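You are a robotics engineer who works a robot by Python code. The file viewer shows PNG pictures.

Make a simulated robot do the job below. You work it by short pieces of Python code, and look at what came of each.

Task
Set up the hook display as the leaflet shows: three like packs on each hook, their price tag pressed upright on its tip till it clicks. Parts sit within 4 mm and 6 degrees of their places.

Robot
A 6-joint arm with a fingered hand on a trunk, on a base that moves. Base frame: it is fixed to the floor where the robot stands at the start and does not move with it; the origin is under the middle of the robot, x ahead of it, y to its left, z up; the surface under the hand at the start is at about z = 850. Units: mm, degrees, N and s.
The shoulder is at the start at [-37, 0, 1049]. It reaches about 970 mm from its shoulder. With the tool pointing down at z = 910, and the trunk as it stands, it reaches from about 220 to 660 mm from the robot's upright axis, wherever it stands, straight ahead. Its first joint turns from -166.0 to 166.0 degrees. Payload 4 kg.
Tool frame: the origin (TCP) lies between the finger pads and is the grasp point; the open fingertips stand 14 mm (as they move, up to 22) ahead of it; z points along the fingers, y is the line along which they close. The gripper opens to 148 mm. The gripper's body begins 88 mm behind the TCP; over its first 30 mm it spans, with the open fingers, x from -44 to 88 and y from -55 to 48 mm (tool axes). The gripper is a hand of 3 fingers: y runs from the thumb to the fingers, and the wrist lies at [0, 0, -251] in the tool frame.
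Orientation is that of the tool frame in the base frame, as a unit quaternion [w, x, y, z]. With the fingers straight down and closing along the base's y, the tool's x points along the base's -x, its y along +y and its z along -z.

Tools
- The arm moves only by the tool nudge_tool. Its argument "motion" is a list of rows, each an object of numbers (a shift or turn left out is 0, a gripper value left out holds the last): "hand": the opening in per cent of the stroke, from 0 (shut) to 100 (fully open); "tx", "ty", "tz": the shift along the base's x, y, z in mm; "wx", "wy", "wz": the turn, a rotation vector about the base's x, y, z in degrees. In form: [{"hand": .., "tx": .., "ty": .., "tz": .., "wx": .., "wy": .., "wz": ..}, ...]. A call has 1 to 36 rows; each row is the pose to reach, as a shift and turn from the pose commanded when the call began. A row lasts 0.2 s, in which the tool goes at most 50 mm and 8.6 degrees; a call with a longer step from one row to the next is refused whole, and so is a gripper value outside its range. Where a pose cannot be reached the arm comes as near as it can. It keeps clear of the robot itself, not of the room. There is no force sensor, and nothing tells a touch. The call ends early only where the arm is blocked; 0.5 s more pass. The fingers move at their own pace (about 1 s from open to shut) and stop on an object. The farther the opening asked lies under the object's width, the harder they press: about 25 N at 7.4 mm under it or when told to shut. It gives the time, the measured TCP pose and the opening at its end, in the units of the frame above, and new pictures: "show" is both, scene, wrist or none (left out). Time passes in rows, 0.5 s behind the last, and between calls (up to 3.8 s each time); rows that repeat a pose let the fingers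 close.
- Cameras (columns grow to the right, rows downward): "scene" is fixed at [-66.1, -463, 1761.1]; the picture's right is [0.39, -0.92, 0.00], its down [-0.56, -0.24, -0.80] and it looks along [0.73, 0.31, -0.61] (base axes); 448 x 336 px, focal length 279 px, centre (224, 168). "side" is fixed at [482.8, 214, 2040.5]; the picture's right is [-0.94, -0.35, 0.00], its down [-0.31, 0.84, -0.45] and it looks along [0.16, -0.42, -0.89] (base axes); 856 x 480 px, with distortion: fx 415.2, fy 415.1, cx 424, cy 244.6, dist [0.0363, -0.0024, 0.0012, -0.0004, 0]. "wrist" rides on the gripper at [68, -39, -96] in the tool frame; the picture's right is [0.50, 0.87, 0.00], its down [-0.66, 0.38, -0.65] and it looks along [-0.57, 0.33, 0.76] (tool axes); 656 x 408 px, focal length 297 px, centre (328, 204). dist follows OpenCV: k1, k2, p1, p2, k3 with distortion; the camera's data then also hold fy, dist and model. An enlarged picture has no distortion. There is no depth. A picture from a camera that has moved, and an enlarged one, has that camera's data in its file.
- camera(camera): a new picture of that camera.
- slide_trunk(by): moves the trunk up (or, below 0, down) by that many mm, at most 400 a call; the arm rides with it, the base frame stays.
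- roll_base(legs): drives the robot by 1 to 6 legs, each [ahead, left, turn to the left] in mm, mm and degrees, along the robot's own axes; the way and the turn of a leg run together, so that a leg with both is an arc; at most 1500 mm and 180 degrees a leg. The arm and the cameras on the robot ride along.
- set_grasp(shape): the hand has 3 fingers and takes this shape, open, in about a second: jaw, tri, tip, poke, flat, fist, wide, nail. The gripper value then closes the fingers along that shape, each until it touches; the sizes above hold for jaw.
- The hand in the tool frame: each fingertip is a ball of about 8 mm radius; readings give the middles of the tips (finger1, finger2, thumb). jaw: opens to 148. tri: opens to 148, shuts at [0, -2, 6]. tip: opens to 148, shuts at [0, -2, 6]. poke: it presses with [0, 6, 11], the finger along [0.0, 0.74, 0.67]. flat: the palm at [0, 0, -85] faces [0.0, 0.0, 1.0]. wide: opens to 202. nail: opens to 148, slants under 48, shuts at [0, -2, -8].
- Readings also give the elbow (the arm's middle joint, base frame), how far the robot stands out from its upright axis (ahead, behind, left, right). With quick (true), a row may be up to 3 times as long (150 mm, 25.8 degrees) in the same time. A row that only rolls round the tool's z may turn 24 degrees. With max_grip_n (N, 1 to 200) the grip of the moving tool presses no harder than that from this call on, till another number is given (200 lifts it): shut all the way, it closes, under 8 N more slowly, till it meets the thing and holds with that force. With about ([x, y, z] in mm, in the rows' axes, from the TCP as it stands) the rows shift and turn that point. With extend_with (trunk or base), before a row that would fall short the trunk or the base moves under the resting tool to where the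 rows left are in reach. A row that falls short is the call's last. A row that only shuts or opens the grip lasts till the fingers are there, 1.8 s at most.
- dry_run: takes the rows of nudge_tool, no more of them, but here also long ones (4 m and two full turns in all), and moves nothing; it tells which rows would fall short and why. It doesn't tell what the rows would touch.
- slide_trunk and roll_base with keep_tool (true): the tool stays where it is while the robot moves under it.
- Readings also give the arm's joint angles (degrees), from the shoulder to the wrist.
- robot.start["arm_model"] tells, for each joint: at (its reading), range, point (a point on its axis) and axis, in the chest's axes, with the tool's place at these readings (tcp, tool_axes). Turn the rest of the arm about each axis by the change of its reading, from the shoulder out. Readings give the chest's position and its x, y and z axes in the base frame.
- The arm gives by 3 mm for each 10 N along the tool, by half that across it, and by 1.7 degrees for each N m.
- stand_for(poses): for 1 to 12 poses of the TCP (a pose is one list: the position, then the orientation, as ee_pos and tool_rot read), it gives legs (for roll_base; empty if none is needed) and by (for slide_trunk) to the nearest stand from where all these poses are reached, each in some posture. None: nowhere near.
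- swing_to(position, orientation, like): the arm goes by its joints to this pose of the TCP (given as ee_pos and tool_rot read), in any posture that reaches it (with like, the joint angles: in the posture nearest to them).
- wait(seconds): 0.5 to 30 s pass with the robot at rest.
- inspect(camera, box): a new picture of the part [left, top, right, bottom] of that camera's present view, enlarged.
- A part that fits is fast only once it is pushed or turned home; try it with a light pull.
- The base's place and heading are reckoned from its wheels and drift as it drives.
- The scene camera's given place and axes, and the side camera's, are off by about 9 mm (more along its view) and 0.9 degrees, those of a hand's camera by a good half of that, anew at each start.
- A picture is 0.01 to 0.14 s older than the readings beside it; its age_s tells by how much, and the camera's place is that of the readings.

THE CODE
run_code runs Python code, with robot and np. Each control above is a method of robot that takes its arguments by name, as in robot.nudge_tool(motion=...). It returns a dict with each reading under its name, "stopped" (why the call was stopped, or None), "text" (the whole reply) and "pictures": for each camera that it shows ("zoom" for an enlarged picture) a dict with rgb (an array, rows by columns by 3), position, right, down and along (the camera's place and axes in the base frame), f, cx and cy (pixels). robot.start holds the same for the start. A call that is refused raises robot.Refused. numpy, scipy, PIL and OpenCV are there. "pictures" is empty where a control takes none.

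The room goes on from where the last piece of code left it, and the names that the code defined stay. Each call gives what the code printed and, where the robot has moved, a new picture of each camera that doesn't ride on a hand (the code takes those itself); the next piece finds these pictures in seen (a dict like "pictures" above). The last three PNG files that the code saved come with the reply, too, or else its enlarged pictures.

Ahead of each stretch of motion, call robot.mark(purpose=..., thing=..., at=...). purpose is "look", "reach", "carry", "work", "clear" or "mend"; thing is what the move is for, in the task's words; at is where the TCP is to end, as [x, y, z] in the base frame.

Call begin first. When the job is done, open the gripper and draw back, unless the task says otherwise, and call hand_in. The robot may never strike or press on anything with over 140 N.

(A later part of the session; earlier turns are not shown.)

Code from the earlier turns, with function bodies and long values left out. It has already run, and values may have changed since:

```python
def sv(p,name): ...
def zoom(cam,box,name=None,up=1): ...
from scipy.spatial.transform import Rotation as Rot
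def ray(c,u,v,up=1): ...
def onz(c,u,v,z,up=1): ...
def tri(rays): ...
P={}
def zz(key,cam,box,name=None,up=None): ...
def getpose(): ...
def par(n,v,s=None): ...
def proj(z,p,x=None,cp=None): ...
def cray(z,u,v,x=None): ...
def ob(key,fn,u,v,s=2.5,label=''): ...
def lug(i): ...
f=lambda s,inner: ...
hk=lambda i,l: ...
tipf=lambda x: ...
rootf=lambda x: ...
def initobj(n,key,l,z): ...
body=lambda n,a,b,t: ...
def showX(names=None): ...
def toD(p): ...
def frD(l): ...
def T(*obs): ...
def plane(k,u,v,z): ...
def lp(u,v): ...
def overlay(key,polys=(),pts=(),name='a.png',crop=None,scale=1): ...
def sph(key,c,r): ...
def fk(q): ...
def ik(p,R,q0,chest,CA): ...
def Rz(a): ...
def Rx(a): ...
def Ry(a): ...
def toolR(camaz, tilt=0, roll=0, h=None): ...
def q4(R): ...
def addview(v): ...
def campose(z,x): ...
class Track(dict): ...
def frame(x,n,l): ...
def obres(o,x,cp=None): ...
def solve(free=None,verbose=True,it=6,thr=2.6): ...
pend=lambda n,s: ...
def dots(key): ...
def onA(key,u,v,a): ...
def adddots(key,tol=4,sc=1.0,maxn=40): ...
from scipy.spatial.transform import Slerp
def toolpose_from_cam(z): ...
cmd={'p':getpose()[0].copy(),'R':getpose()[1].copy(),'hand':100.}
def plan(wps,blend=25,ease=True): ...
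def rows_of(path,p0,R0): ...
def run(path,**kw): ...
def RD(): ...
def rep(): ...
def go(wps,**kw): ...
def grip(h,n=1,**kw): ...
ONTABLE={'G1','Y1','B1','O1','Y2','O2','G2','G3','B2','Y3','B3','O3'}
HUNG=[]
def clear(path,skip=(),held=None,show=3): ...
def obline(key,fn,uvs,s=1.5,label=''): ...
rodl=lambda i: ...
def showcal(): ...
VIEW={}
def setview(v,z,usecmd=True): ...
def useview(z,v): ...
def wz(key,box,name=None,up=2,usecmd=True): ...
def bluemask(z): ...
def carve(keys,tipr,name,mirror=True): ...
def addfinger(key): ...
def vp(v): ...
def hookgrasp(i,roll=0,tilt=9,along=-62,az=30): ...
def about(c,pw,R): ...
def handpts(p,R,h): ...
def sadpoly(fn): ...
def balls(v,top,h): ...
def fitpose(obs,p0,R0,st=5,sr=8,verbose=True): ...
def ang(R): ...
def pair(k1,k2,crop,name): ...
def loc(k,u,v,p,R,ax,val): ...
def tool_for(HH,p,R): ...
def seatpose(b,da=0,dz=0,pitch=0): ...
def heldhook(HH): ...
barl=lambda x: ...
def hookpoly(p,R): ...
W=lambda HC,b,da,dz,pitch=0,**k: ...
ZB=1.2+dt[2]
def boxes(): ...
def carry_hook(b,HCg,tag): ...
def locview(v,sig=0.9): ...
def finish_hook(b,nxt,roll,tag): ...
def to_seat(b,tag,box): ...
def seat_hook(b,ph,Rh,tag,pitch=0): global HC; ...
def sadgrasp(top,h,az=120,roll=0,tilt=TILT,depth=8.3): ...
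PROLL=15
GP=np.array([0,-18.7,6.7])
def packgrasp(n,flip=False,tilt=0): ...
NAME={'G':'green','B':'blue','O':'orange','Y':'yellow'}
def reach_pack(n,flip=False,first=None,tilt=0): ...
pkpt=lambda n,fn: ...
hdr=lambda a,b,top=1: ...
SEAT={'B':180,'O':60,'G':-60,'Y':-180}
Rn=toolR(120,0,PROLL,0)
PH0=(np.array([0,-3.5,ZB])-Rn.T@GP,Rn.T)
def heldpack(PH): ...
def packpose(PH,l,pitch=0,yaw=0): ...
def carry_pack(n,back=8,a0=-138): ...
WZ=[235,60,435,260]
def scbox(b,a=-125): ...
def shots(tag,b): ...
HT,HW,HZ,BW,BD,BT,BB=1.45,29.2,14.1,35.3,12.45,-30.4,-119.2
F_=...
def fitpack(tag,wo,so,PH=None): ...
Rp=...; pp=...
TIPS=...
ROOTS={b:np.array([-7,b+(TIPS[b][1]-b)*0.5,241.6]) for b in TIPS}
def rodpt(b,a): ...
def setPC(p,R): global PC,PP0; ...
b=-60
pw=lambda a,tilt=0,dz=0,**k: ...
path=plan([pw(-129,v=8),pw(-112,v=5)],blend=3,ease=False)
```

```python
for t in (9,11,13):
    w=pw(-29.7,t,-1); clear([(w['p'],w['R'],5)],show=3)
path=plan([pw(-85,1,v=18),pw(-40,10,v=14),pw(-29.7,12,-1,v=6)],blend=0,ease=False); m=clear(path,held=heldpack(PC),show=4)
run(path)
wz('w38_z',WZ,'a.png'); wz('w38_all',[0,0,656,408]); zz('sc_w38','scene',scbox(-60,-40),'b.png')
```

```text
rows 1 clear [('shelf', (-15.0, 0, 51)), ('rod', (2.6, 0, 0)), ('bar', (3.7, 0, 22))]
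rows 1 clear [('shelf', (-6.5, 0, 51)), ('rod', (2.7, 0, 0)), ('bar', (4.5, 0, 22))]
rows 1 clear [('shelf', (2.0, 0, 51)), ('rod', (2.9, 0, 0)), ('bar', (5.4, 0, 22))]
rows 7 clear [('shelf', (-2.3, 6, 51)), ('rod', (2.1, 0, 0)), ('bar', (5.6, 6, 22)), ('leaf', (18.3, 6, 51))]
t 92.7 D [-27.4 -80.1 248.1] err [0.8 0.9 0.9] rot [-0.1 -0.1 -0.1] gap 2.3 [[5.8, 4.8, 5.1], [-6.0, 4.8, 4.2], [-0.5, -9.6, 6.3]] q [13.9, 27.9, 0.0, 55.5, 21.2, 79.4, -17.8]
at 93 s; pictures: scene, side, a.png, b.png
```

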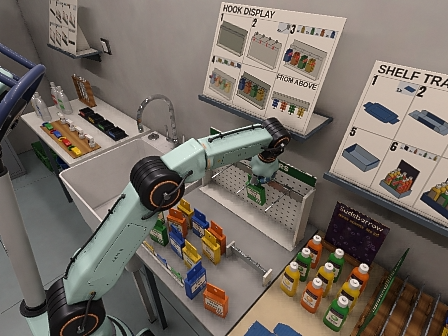

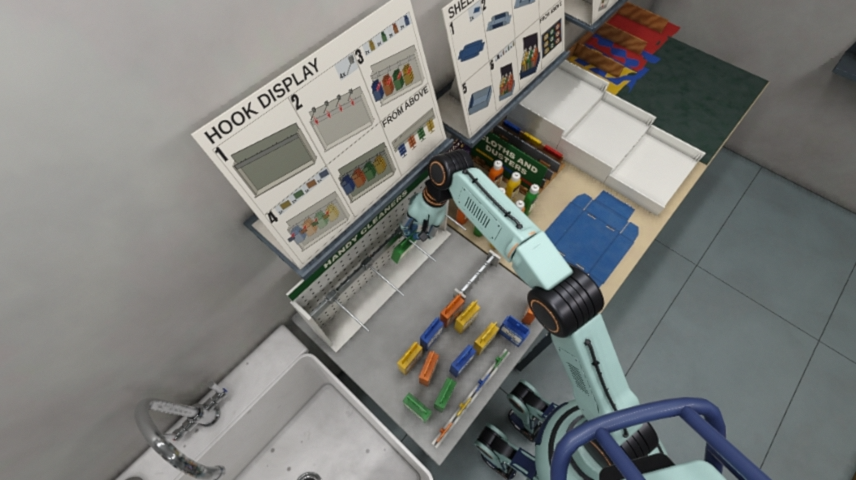

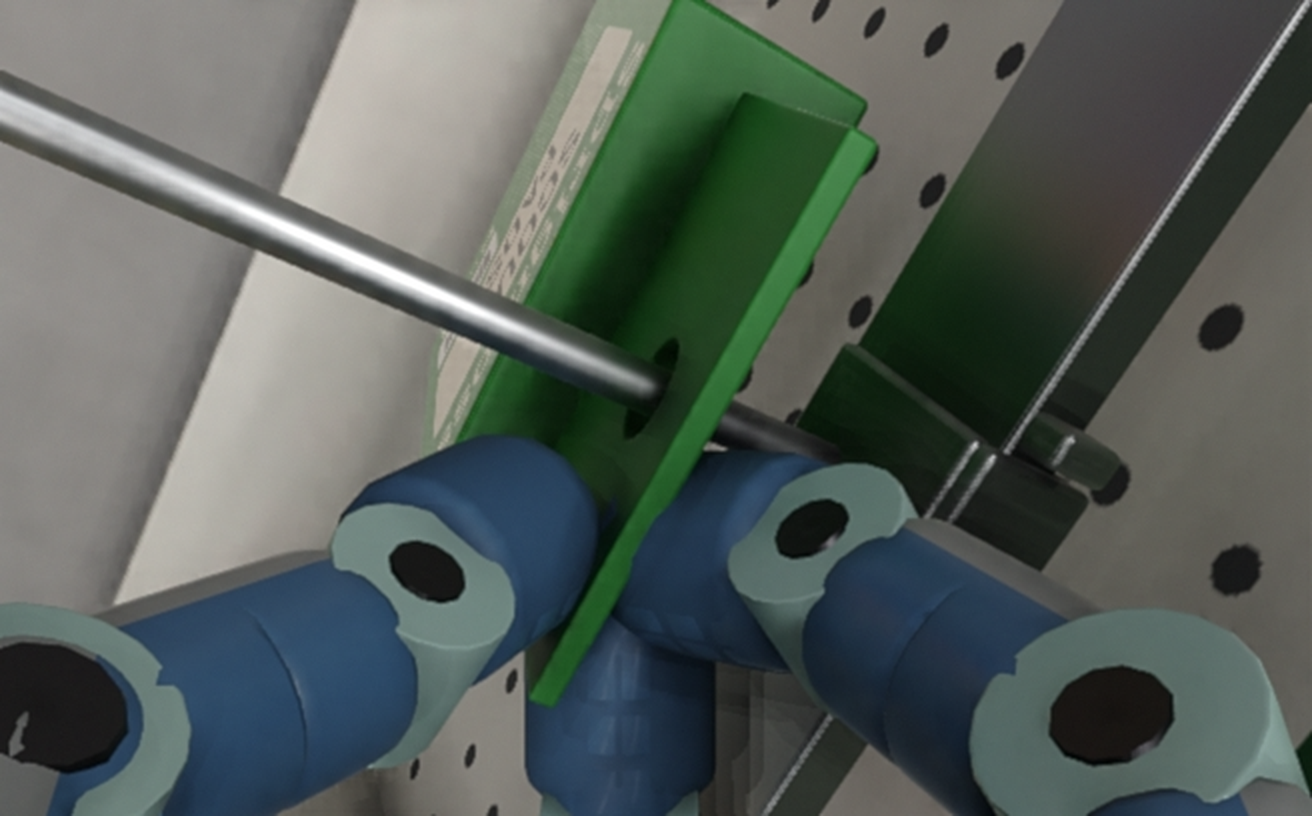

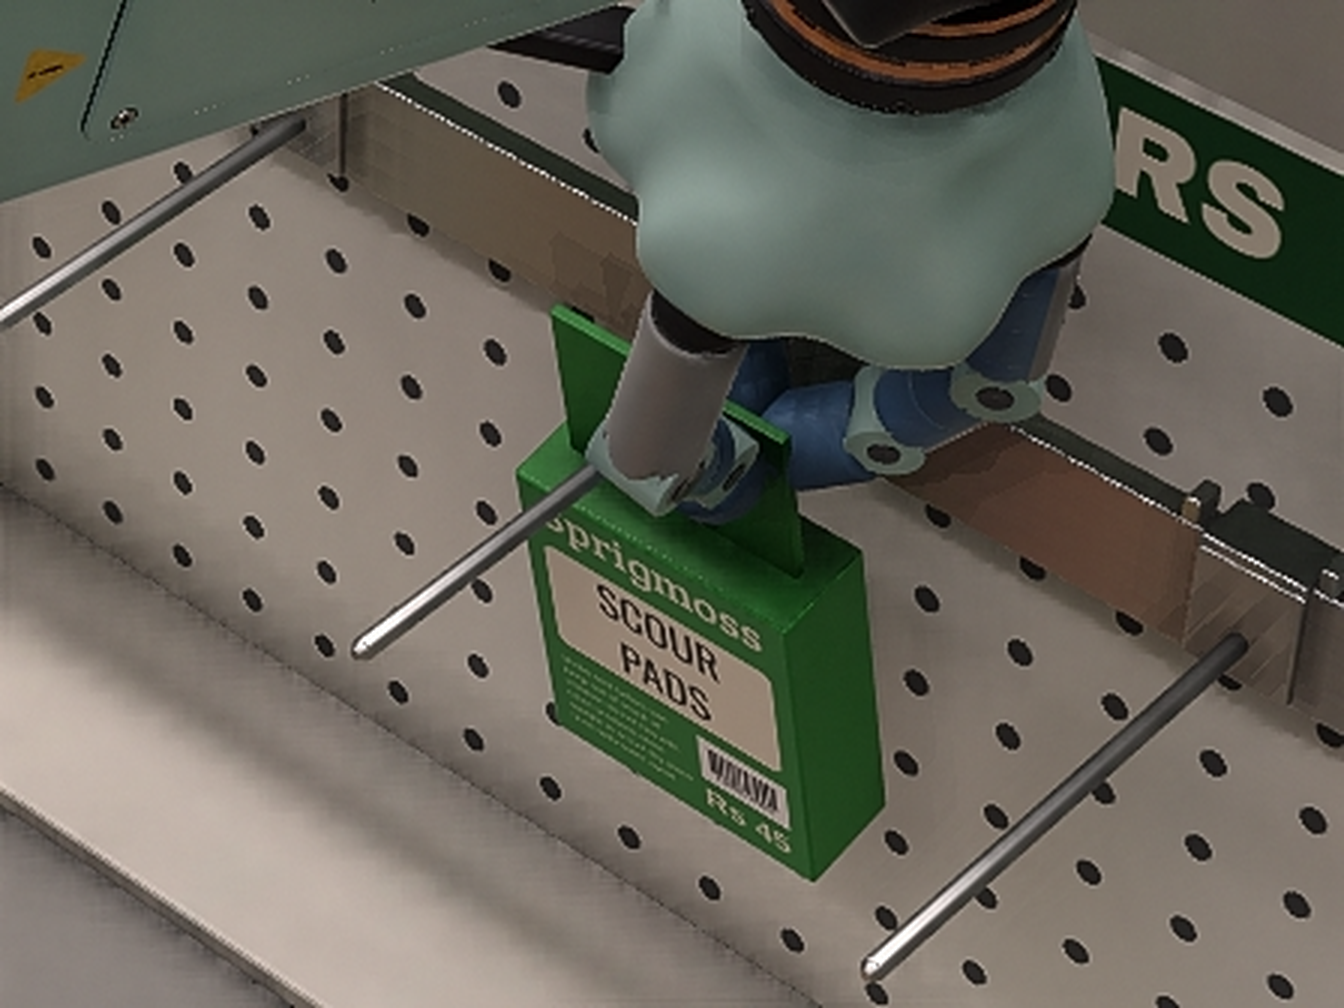

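```python
robot.mark(purpose='clear',thing='green pack',at=list(map(float,cmd['p']+RD()@[-25,-5,35])))
p_,R_=cmd['p'],cmd['R']
run([(p_+RD()@[0,-0.5,0],R_,8.),(p_+RD()@[0,-2,2],R_,8.),(p_+RD()@[-2,-4,9],R_,9.),(p_+RD()@[-6,-5,19],R_,11.),(p_+RD()@[-22,-5,32],R_,14.)])
HUNG.append(('G1',-30,-60))
wz('w39_z',[200,0,500,230],'a.png'); wz('w39_all',[0,0,656,408]); zz('sc_w39','scene',scbox(-60,-40),'b.png')
```

```text
t 94.8 D [-50.2 -85.3 279.7] err [0.  0.7 0.5] rot [ 0.1 -0.2 -0.1] gap 20.1 [[16.0, 9.0, 6.0], [-15.9, 9.1, 6.1], [-0.1, -18.2, 5.7]] q [15.2, 23.7, 0.0, 57.5, 21.5, 81.8, -18.3]
at 95 s; pictures: scene, side, a.png, b.png
```

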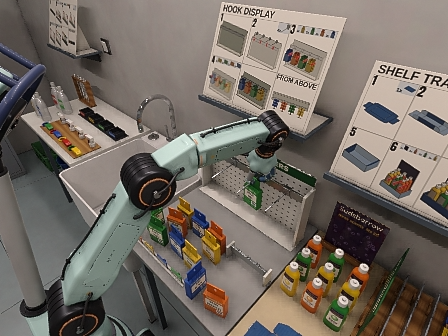

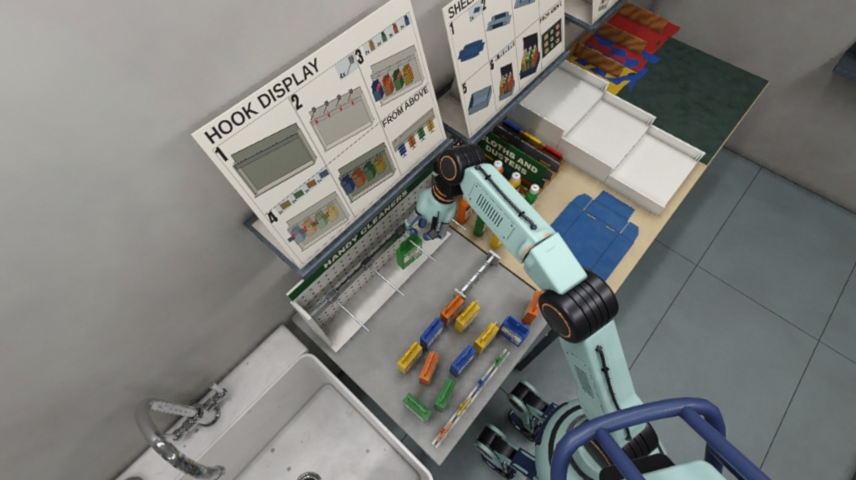

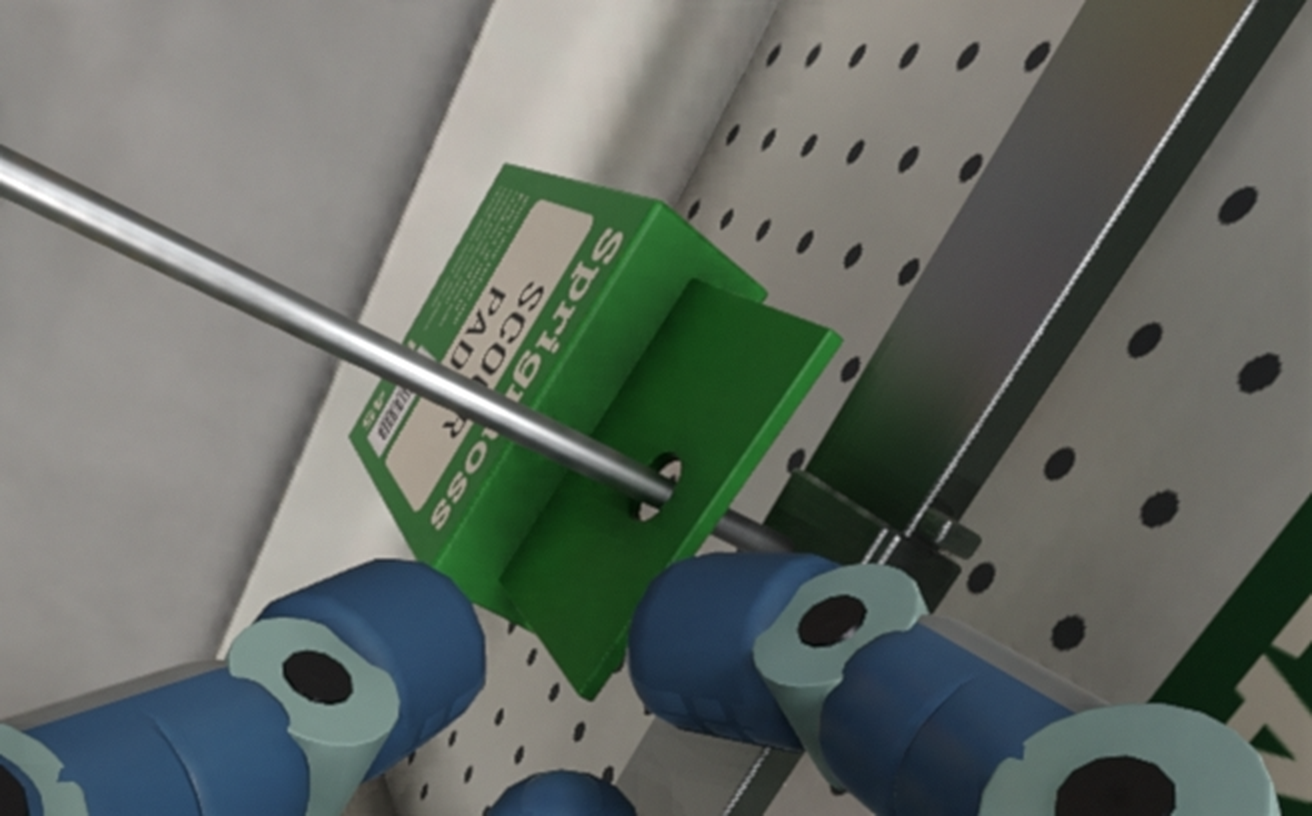

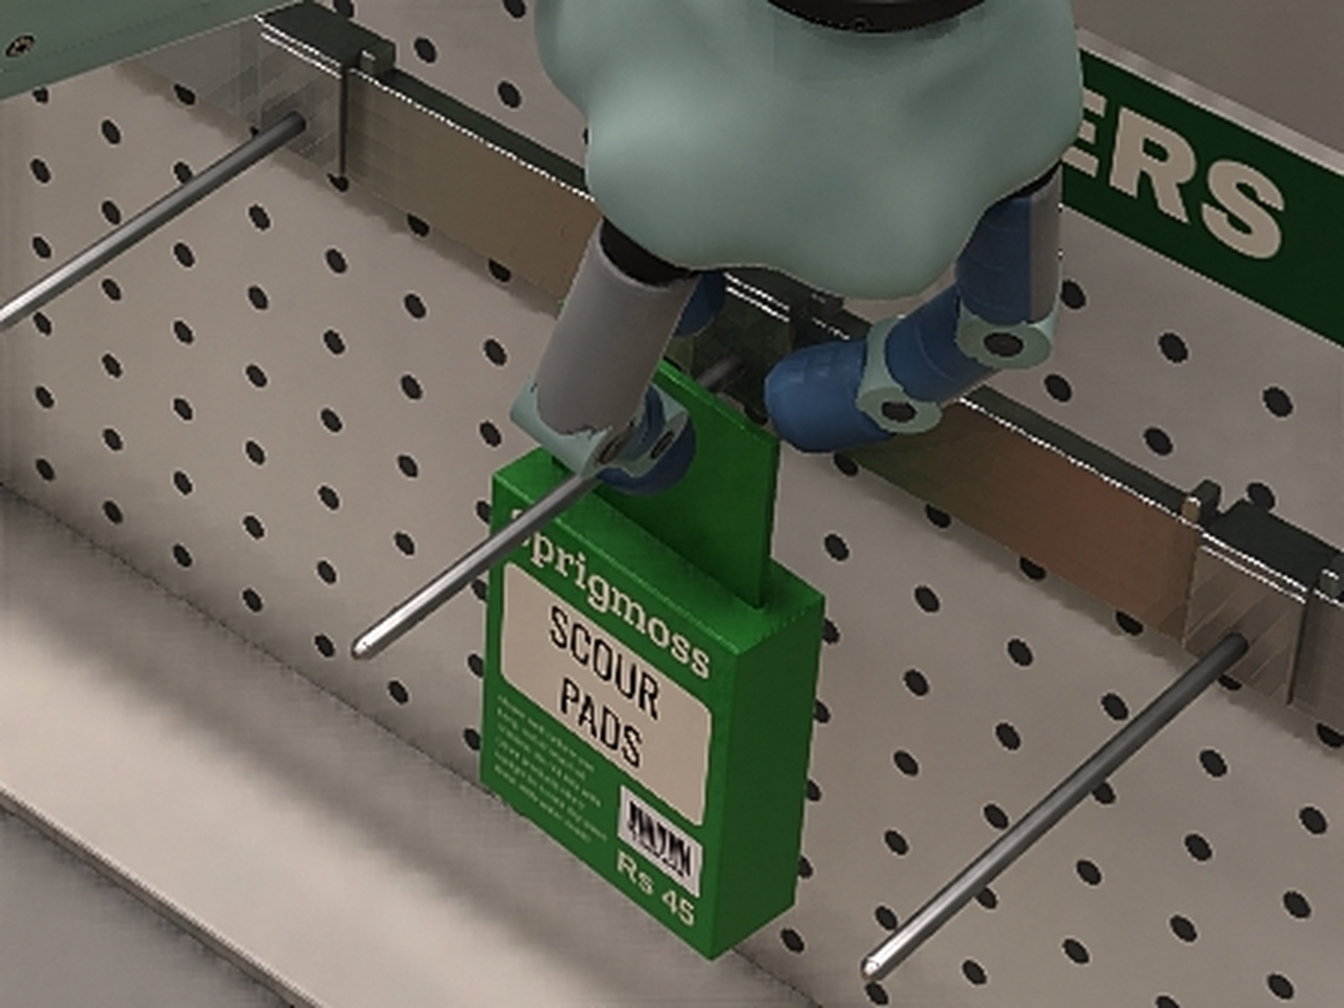

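```python
def fithung(obs,l):
    p,R=fitpose([(k,F_[f_],uv,2.5) for k,d in obs.items() for f_,uv in d.items()],frD(l),RD(),st=10,sr=15,verbose=False); print('hole',toD(p),'ang',ang(R)); return p,R
adddots('w39_all',5); locview('w39')
fithung({'w39_z':dict(hlf=(829,331),hlb=(843,338),hrf=(583,696),base=(692,279),tlf=(661,201),blf=(505,163),brf=(349,436),tlb=(767,295))},[-30,-60,238])
fithung({'sc_w39':dict(hrf=(770,441),tlf=(494,475),trf=(737,657),trb=(824,597),blf=(480,779),brf=(712,961),brb=(794,903))},[-30,-60,238])
for i in range(3):
    zz('sc_tmp','scene',scbox(-60,-40)); print(np.abs(P['sc_tmp']['rgb'].astype(float)-P['sc_w39']['rgb']).mean())
```

```text
rms 0.14
view-cmd [-0.3  1.   0.6]
hole [-30.5 -59.8 240.6] ang [-0.9 -0.3 -6. ]
hole [-33.3 -62.1 243.3] ang [ 0.3 -1.2 -6.1]
0.8086380385487528
0.8091429280045351
0.80906320861678
at 95 s; pictures: 210_zoom.png, 211_zoom.png, 212_zoom.png
```

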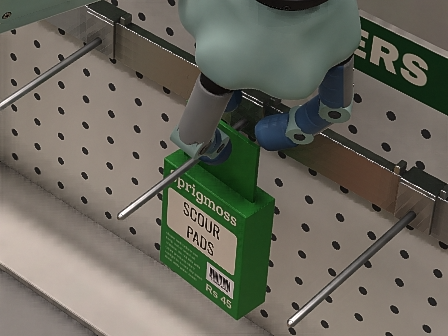

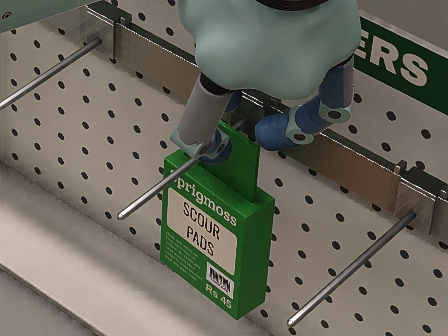

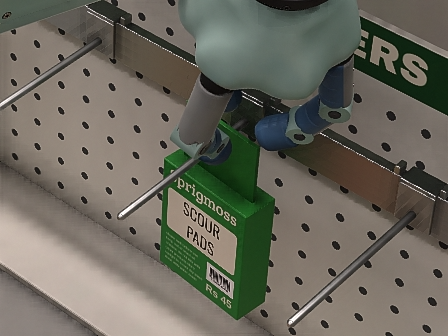

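```python
GP=np.array([0,-18.4,6.9]); PH0=(np.array([0,-3.3,ZB])-Rn.T@GP,Rn.T)
def fetch(n,tag,flip=False,tilt=0,back=0):
    pg,Rg=packgrasp(n,flip,tilt); g=toD(pg); s=toD(cmd['p'])
    mid=Slerp([0,1],Rot.from_matrix([cmd['R'],Rg]))([0.3,0.9]).as_matrix()
    first=[dict(p=frD([min(s[0]-30,-165),s[1]+0.25*(g[1]-s[1]),s[2]+4]),R=mid[0],blend=45),dict(p=frD([min(g[0],-175),g[1],225]),R=mid[1],hand=17,blend=50)]
    reach_pack(n,flip,first,tilt)
    wz(tag+'p_z',WZ)
    r=grip(0,max_grip_n=8)
    if not 0.3<r['finger_gap']<8: print('odd gap'); wz(tag+'q_z',WZ,'a.png'); return
    run(carry_pack(n,back=back)); shots(tag,SEAT[n[0]])
fetch('G2','w40')
```

```text
rows 16 clear [('rod', (25.1, 1, 32)), ('G1Hh', (25.4, 0, 16)), ('G2', (25.8, 15, 16)), ('O2h', (28.8, 15, 41))]
t 98.9 D [-283.4  217.5  128.4] err [-0.2 -1.5 -0.3] rot [ 0.2  0.  -0.2] gap 23.5 [[16.4, 9.3, 6.6], [-18.3, 9.5, 6.2], [-0.2, -20.0, 5.5]] q [-30.1, 16.3, 0.0, 95.8, 1.9, 72.3, -63.5]
t 100.2 D [-283.4  217.5  128.5] err [-0.2 -1.5 -0.2] rot [ 0.2  0.  -0.2] gap 1.9 [[7.3, 5.2, 5.0], [-7.4, 5.0, 6.2], [0.9, -11.3, 6.5]] q [-30.1, 16.3, 0.0, 95.8, 1.9, 72.3, -63.5]
rows 19 clear [('rod', (3.3, 18, 0)), ('O1h', (16.2, 14, 70)), ('B1h', (18.0, 14, 64)), ('G3', (18.5, 0, 64))]
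t 105.0 D [-133.9  -80.7  248.1] err [ 0.8 -1.6 -0.3] rot [-0.3 -0.2  0. ] gap 0.7 [[5.3, 5.3, 5.4], [-5.5, 3.8, 5.4], [-0.7, -10.4, 5.8]] q [14.8, 16.7, 0.0, 73.0, 17.1, 84.4, -17.1]
at 105 s; pictures: scene, side, a.png, b.png
```

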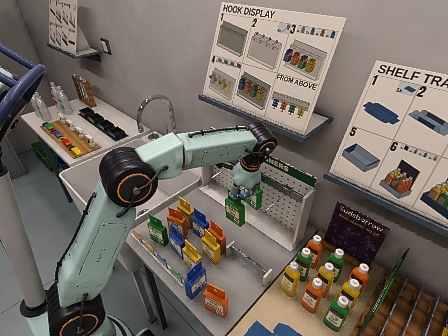

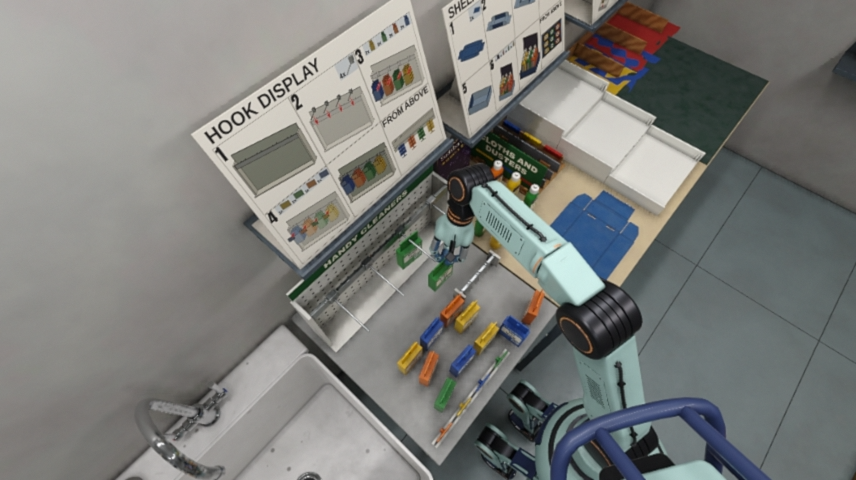

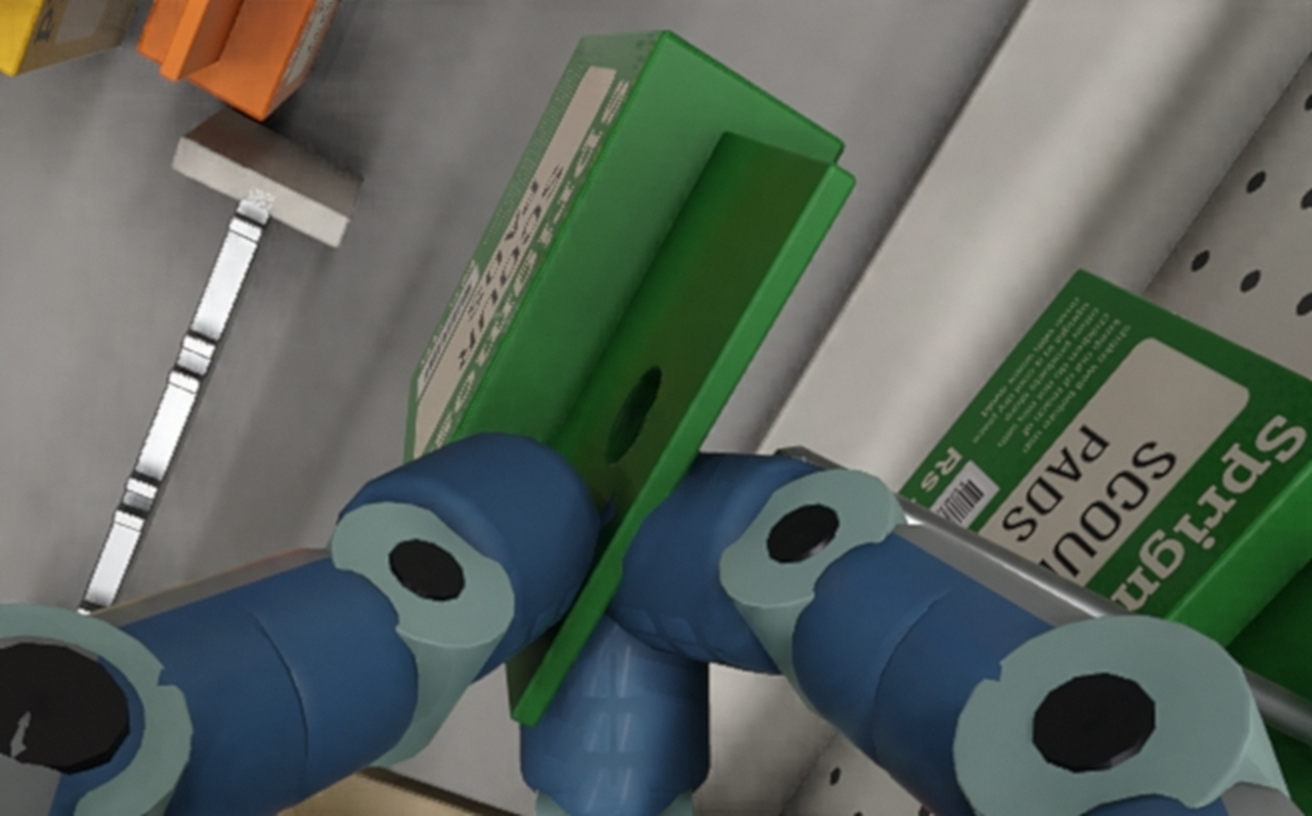

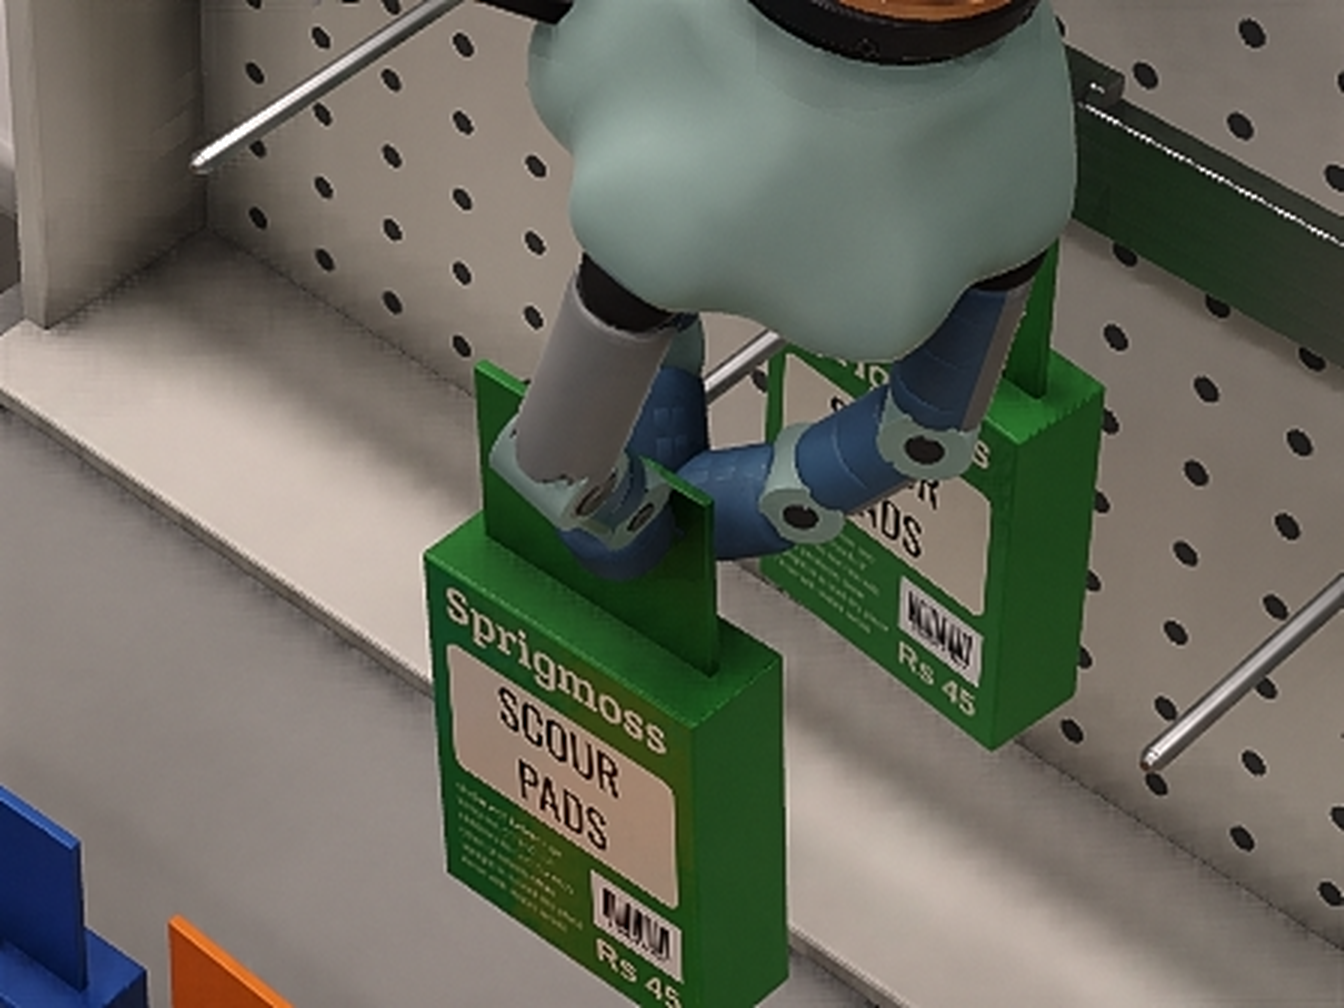

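```python
import inspect as _i
pp,Rp=fitpack('w40',dict(hlf=(834,165),hlb=(856,181),hrf=(513,715),hrb=(534,726),base=(724,131),tlf=(666,30),tlb=(844,145),hole=(635,415),blf=(582,37)),dict(hlf=(476,364),hrf=(706,507),tlf=(425,552),trf=(695,729),trb=(783,656),blf=(447,872),brb=(788,974)))
print(pp,Rp)
print(HUNG,ONTABLE,cmd)
```

```text
rms 0.19
view-cmd [-1.1  0.7  0.7]
res [-2.   0.6  0.2  1.1 -0.3 -1.3  1.6 -1.4 -1.5  0.5  0.2  0.8 -0.3 -0.1
  0.5  1.   0.8 -0.2  0.2  0.3 -1.3 -1.8  0.2 -0.  -1.2 -2.1 -0.8 -0.7
  0.6 -0.7 -0.8  0.9] sd [0.1 0.1 0.2 0.1 0.1 0.2]
dots 27 hole [-137.7  -62.3  239.6] ang [-3.  -1.4 -1.3]
[ 8.6 -9.1  8.6] [  7.4 -22.7   4.3] [-10.  -16.8   6.4] 
[ 597.9 -211.2 1093.6] [[ 0.9  0.4 -0. ]
 [-0.4  0.9  0.1]
 [ 0.  -0.1  1. ]]
[('G1', -30, -60)] {'Y2', 'O1', 'G3', 'O2', 'Y3', 'B1', 'O3', 'B2', 'B3', 'Y1'} {'p': array([ 594.9, -228. , 1102.4]), 'R': array([[ 0.3,  0.9,  0.1],
       [ 0.9, -0.3,  0.2],
       [ 0.3,  0. , -1. ]]), 'hand': 0.0}
at 105 s; pictures: none, as the robot has not moved
```

```python
setPC(pp,Rp); b=SEAT['G']
def pw(a,tilt=0,dz=0,db=0,**k): return dict(packpose(PC,rodpt(b,a)+[0,db,dz],PP0-tilt),**k)
for t in (4,5,6,7,8):
    w=pw(-59.5,t,-0.5,-1.2); print(t,end=' '); clear([(w['p'],w['R'],0.)],skip=('G1','G1h'),show=3)
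    print('   rise',end=' '); clear([(w['p']+RD()@[1.5,0,z],w['R'],15.) for z in (0,10,20)],skip=('G1','G1h'),show=3)
print([x[0] for x in boxes()])
print(rodpt(b,-60),rodpt(b,-120),TIPS[b])
```

```text
4 rows 1 clear [('shelf', (-9.0, 0, 51)), ('rod', (1.9, 0, 0)), ('G1Hh', (6.9, 0, 19))]
   rise rows 3 clear [('shelf', (-10.5, 0, 51)), ('rod', (2.1, 0, 0)), ('G1Hh', (4.3, 0, 16))]
5 rows 1 clear [('shelf', (-4.7, 0, 51)), ('rod', (2.0, 0, 0)), ('G1Hh', (7.1, 0, 19))]
   rise rows 3 clear [('shelf', (-6.2, 0, 51)), ('rod', (2.3, 0, 0)), ('G1Hh', (4.4, 0, 16))]
6 rows 1 clear [('shelf', (-0.4, 0, 51)), ('rod', (2.1, 0, 0)), ('G1Hh', (7.4, 0, 19))]
   rise rows 3 clear [('shelf', (-1.9, 0, 51)), ('rod', (2.5, 0, 0)), ('G1Hh', (4.5, 0, 16))]
7 rows 1 clear [('rod', (2.2, 0, 0)), ('shelf', (3.9, 0, 51)), ('G1Hh', (7.6, 0, 19))]
   rise rows 3 clear [('shelf', (2.4, 0, 51)), ('rod', (2.8, 0, 0)), ('G1Hh', (4.6, 0, 16))]
8 rows 1 clear [('rod', (2.3, 0, 0)), ('G1Hh', (7.9, 0, 19)), ('shelf', (8.1, 0, 51))]
   rise rows 3 clear [('rod', (2.9, 0, 0)), ('G1Hh', (4.6, 0, 16)), ('shelf', (6.6, 0, 51))]
['Y2', 'Y2h', 'O1', 'O1h', 'G3', 'G3h', 'O2', 'O2h', 'Y3', 'Y3h', 'B1', 'B1h', 'O3', 'O3h', 'B2', 'B2h', 'B3', 'B3h', 'Y1', 'Y1h', 'leaf', 'board', 'sideL', 'sideR', 'bar', 'table', 'postR', 'postL', 'bottle', 'cap', 'bottle', 'cap', 'G1H', 'G1Hh', 'shelf', 'rod', 'rod', 'rod', 'rod']
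[-60.  -60.  240.3] [-120.   -60.   238.9] [-121.   -60.   238.9]
at 105 s; pictures: none, as the robot has not moved
```

```python
path=plan([pw(-129,db=-0.8,v=8),pw(-112,db=-1,v=5)],blend=3,ease=False)
path2=None
robot.mark(purpose='carry',thing='green pack',at=list(map(float,pw(-59.5,7,-1,-1.2)['p'])))
run(path)
path2=plan([pw(-88,1,0,-1.2,v=18),pw(-68,6,-0.5,-1.2,v=12),pw(-59.5,7,-1,-1.2,v=6)],blend=8,ease=False)
wz('w41_z',WZ,'a.png'); zz('sc_w41','scene',scbox(b),'b.png')
clear(path2,skip=('G1H',))
```

```text
t 106.3 D [-107.8  -78.5  248. ] err [ 0.7 -0.3  0.9] rot [-0.1  0.  -0. ] gap 0.7 [[5.3, 5.3, 5.4], [-5.5, 3.8, 5.4], [-0.7, -10.4, 5.8]] q [15.3, 22.4, 0.0, 64.5, 19.8, 88.6, -18.0]
rows 5 clear [('rod', (1.2, 0, 0)), ('shelf', (3.9, 4, 51)), ('G1Hh', (7.6, 4, 19))]
at 106 s; pictures: scene, side, a.png, b.png
```

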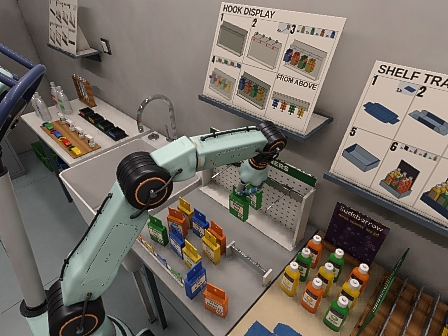

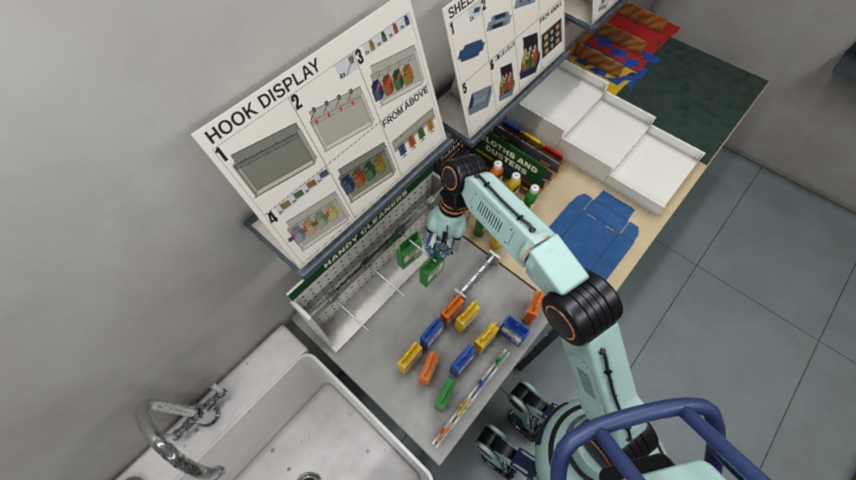

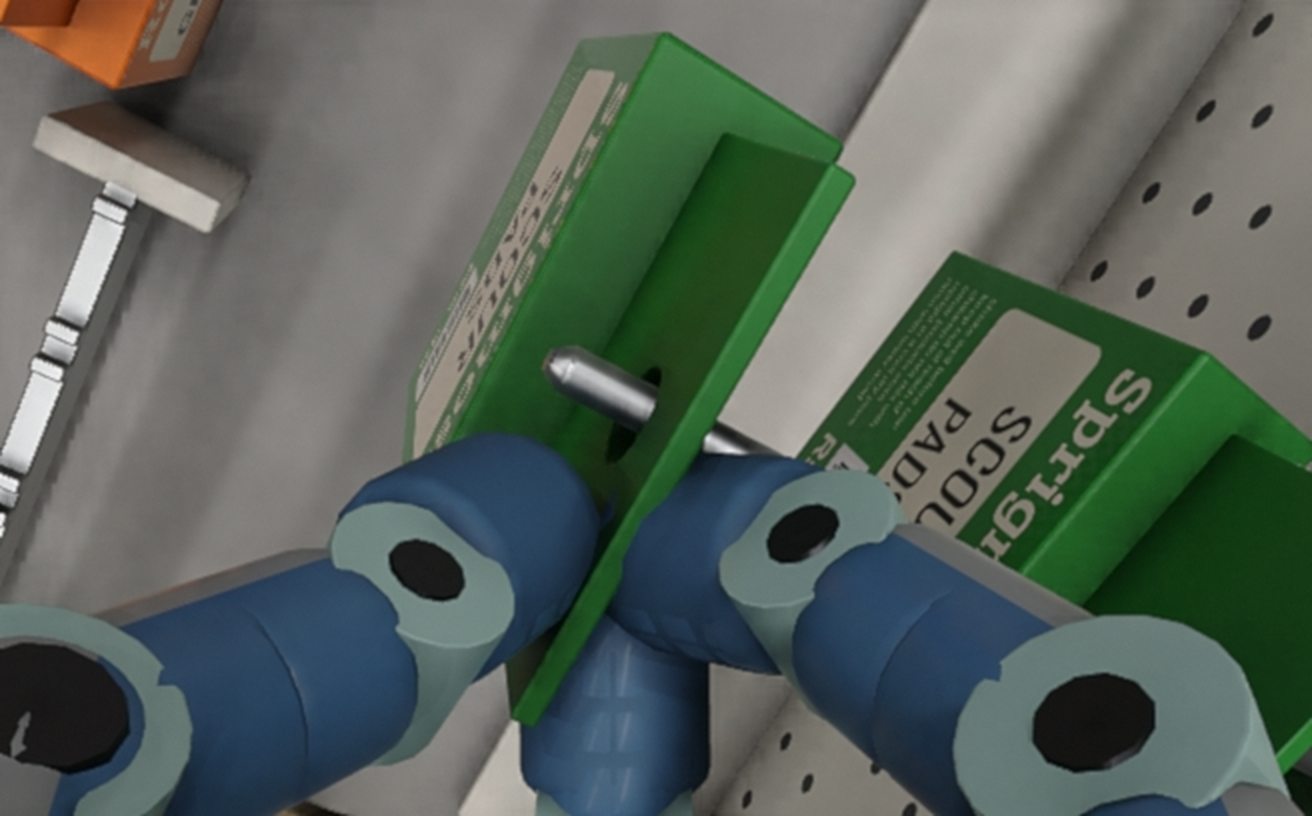

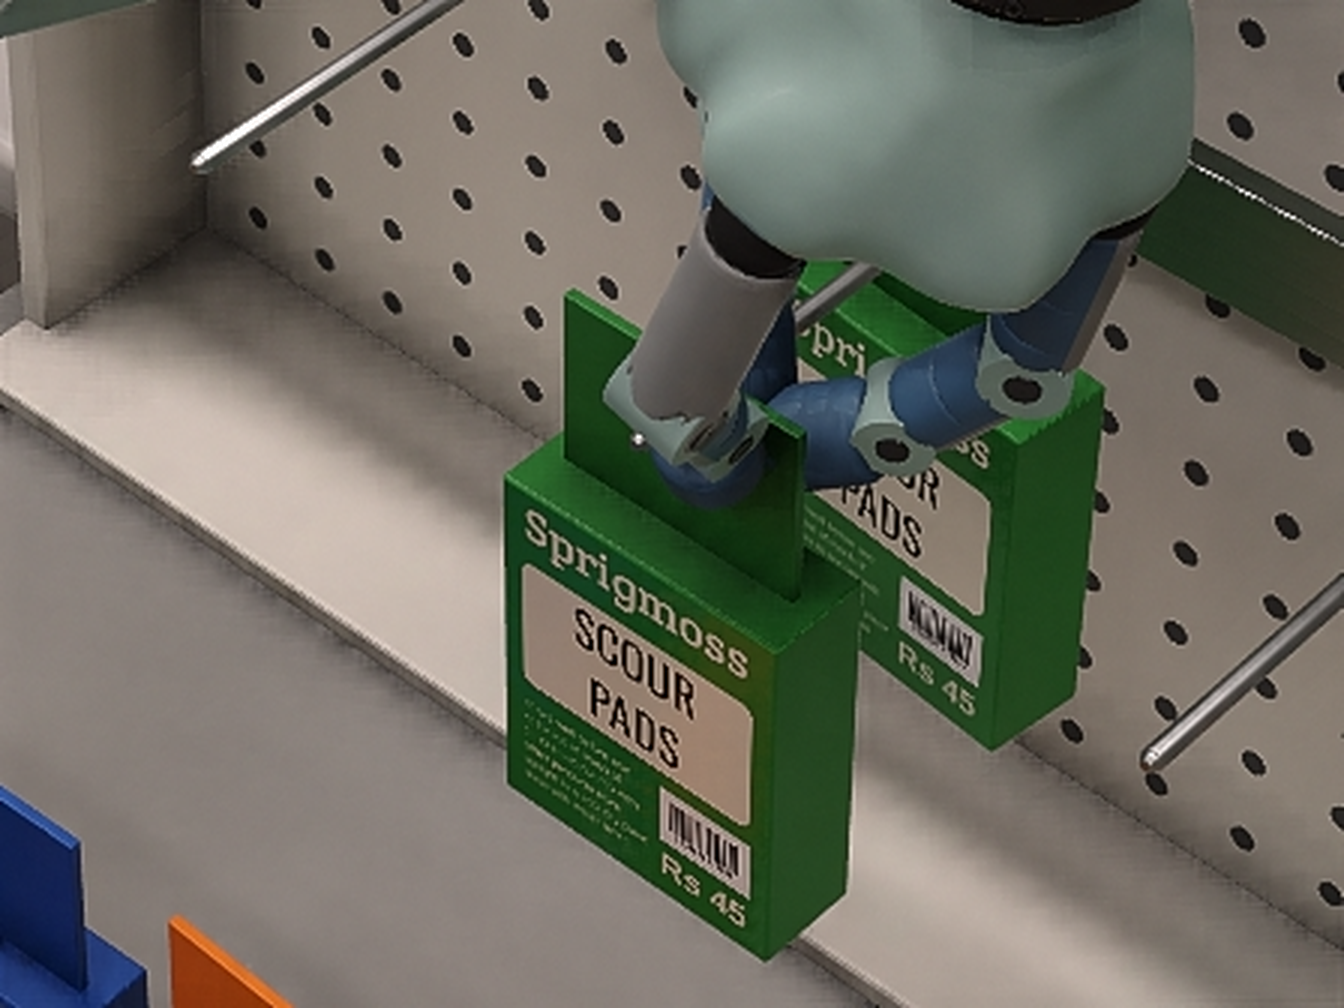

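```python
run(path2)
wz('w42_z',WZ,'a.png'); wz('w42_all',[0,0,656,408]); zz('sc_w42','scene',scbox(b),'b.png')
def sdbox(b,a=-60,hw=60):
    u,v=proj_cam('side',frD([a,b,200])) if 'proj_cam' in globals() else (0,0)
    return u,v
print(list(P.keys())[-30:])
```

```text
t 107.6 D [-57.  -77.9 246.7] err [ 0.1  0.5 -1. ] rot [-0.   0.1  0.2] gap 0.7 [[5.3, 5.3, 5.4], [-5.5, 3.8, 5.4], [-0.7, -10.4, 5.8]] q [14.7, 26.7, 0.0, 57.4, 21.6, 84.6, -18.9]
['sd_31', 'w31a_z', 'w32_z', 'w32_all', 'sc_w32', 'w33_z', 'w34_all', 'sc_34', 'sd_34', 'w35_z', 'w36_z', 'w36_all', 'sc_w36', 'w37_z', 'w38_z', 'w38_all', 'sc_w38', 'w39_z', 'w39_all', 'sc_w39', 'sc_tmp', 'w40p_z', 'w40_z', 'w40_all', 'sc_w40', 'w41_z', 'sc_w41', 'w42_z', 'w42_all', 'sc_w42']
at 108 s; pictures: scene, side, a.png, b.png
```

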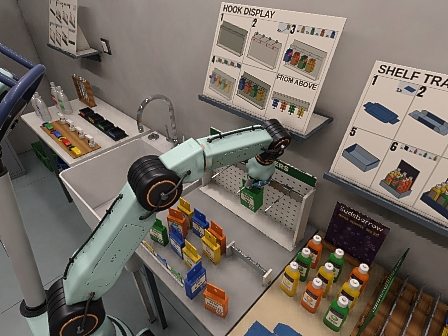

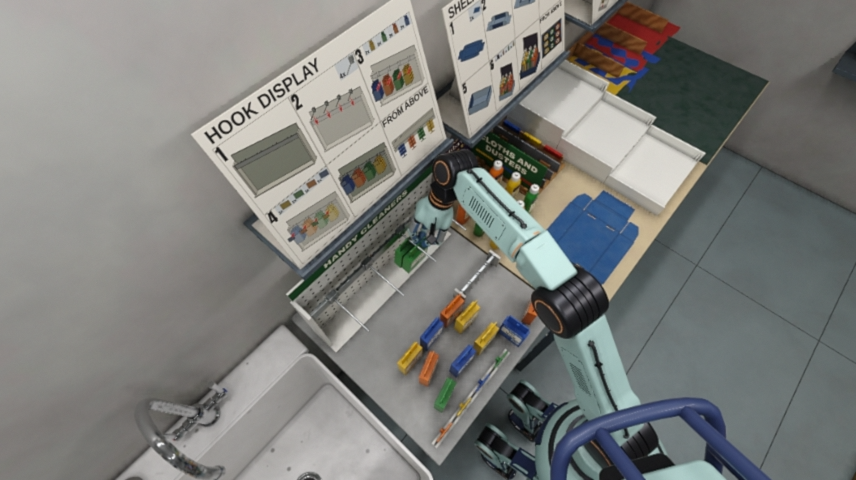

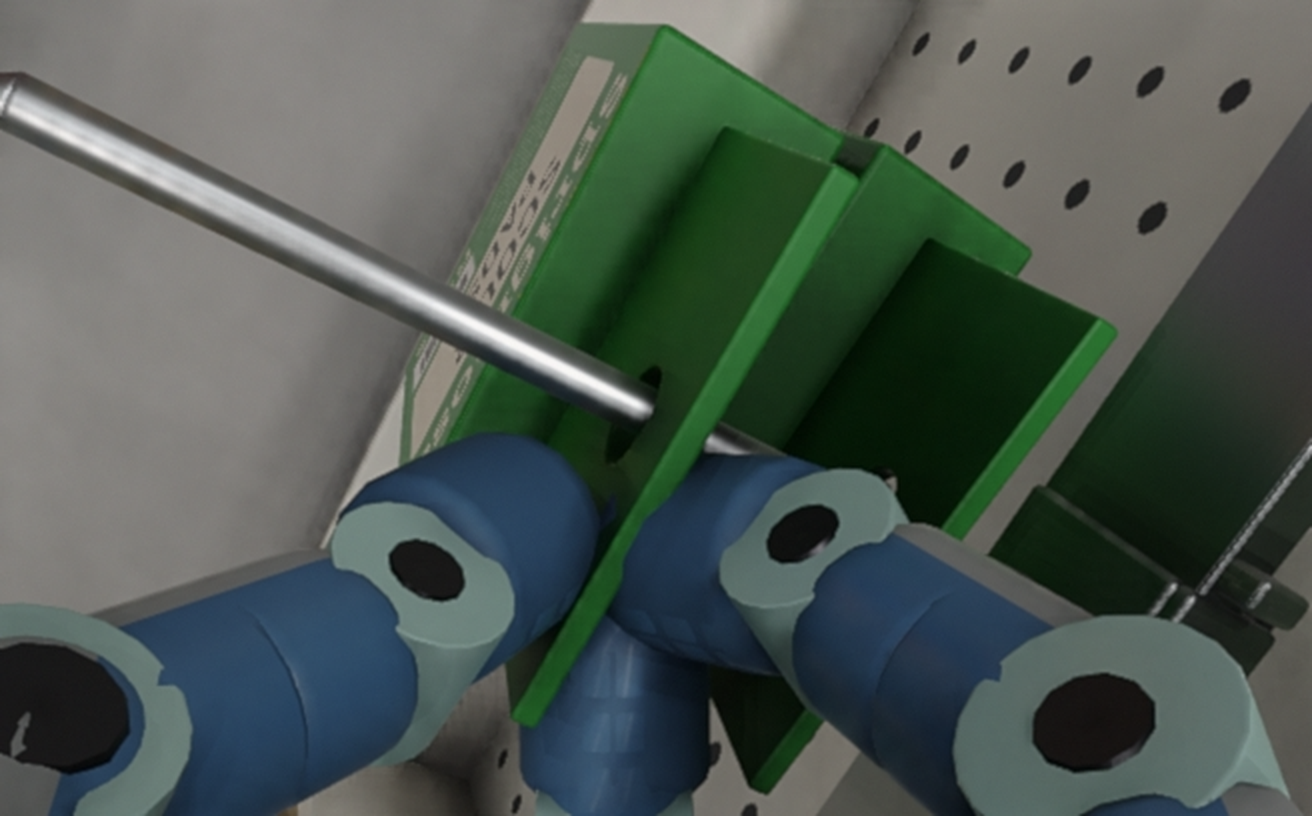

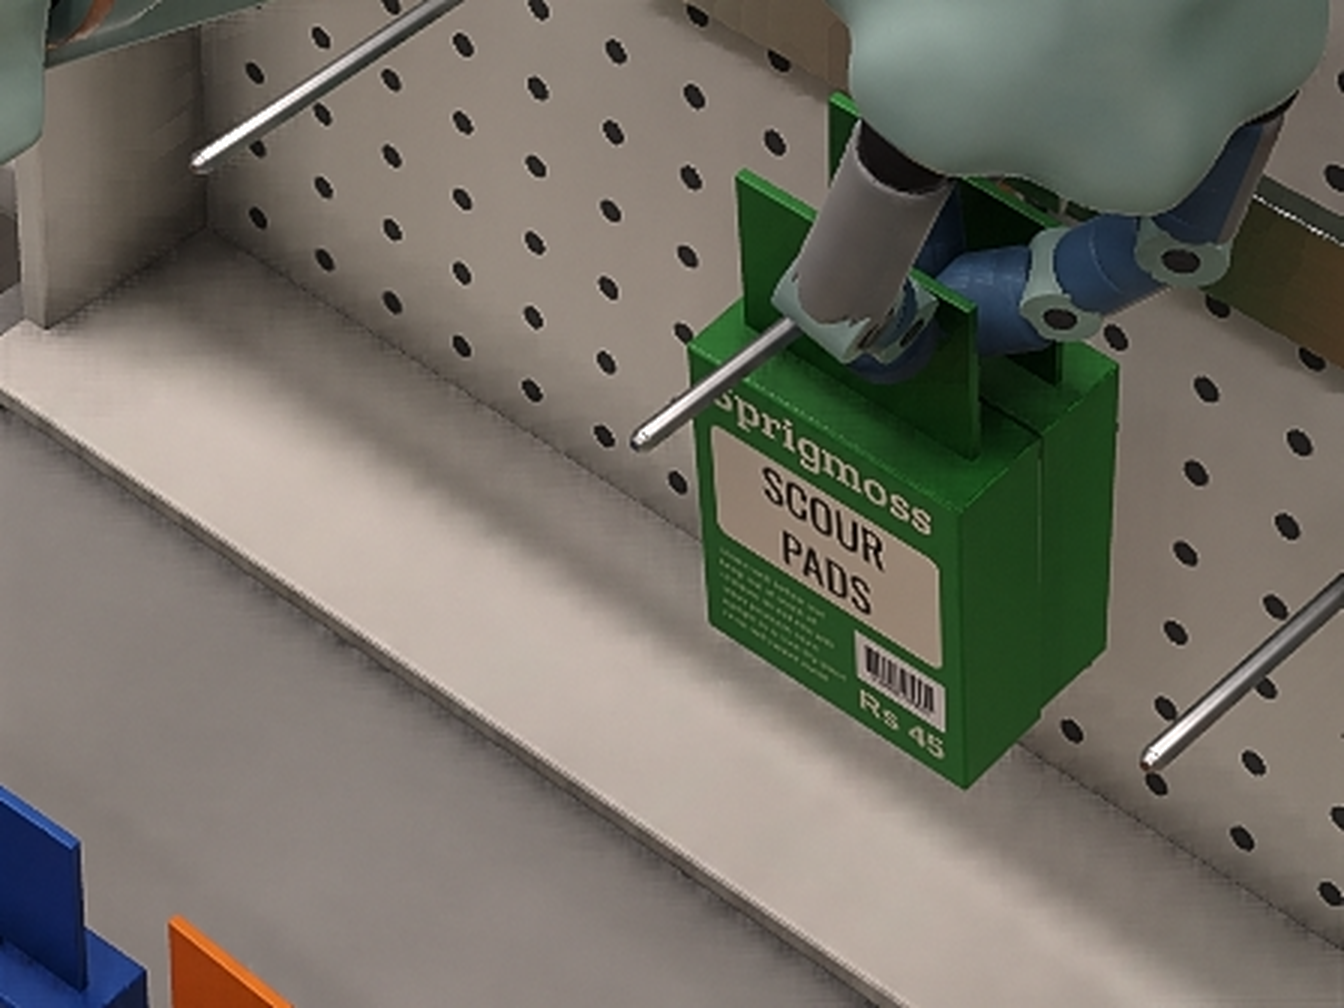

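```python
print(adddots('w42_all',5)); locview('w42')
p2,R2=fithung({'w42_z':dict(hlf=(834,165),hlb=(858,181),hrf=(513,716),hrb=(534,727),base=(723,127),tlf=(664,25)),'sc_w42':dict(hlf=(737,176),hrf=(972,314),tlf=(688,342),trf=(961,512),blf=(709,624),brf=(966,789))},[-60,-60,240])
p1,R1=fithung({'w42_z':dict(hlf=(1097,318),hlb=(1118,331),hrf=(748,783),hrb=(766,793),base=(931,238),tlf=(885,144),tlb=(1031,252)),'sc_w42':dict(hlf=(829,98),trb=(1119,367),brb=(1107,648))},[-30,-60,237])
print(F_)
```

```text
24
rms 1.42
  w42_all dots 48 max px 14.1
view-cmd [-1.2  0.6  0.2]
hole [-59.7 -61.1 239.6] ang [ 0.4 -7.8  0.1]
hole [-30.2 -59.6 240.6] ang [ 1.1 -7.2 -2.9]
{'hlf': [-1.45, 29.2, 14.1], 'hlb': [1.45, 29.2, 14.1], 'hrf': [-1.45, -29.2, 14.1], 'hrb': [1.45, -29.2, 14.1], 'base': [-1.45, 29.2, -30.4], 'hole': [-1.45, 0, 0], 'tlf': [-12.45, 35.3, -30.4], 'tlb': [12.45, 35.3, -30.4], 'trf': [-12.45, -35.3, -30.4], 'trb': [12.45, -35.3, -30.4], 'blf': [-12.45, 35.3, -119.2], 'brf': [-12.45, -35.3, -119.2], 'brb': [12.45, -35.3, -119.2], 'blb': [12.45, 35.3, -119.2]}
at 108 s; pictures: none, as the robot has not moved
```

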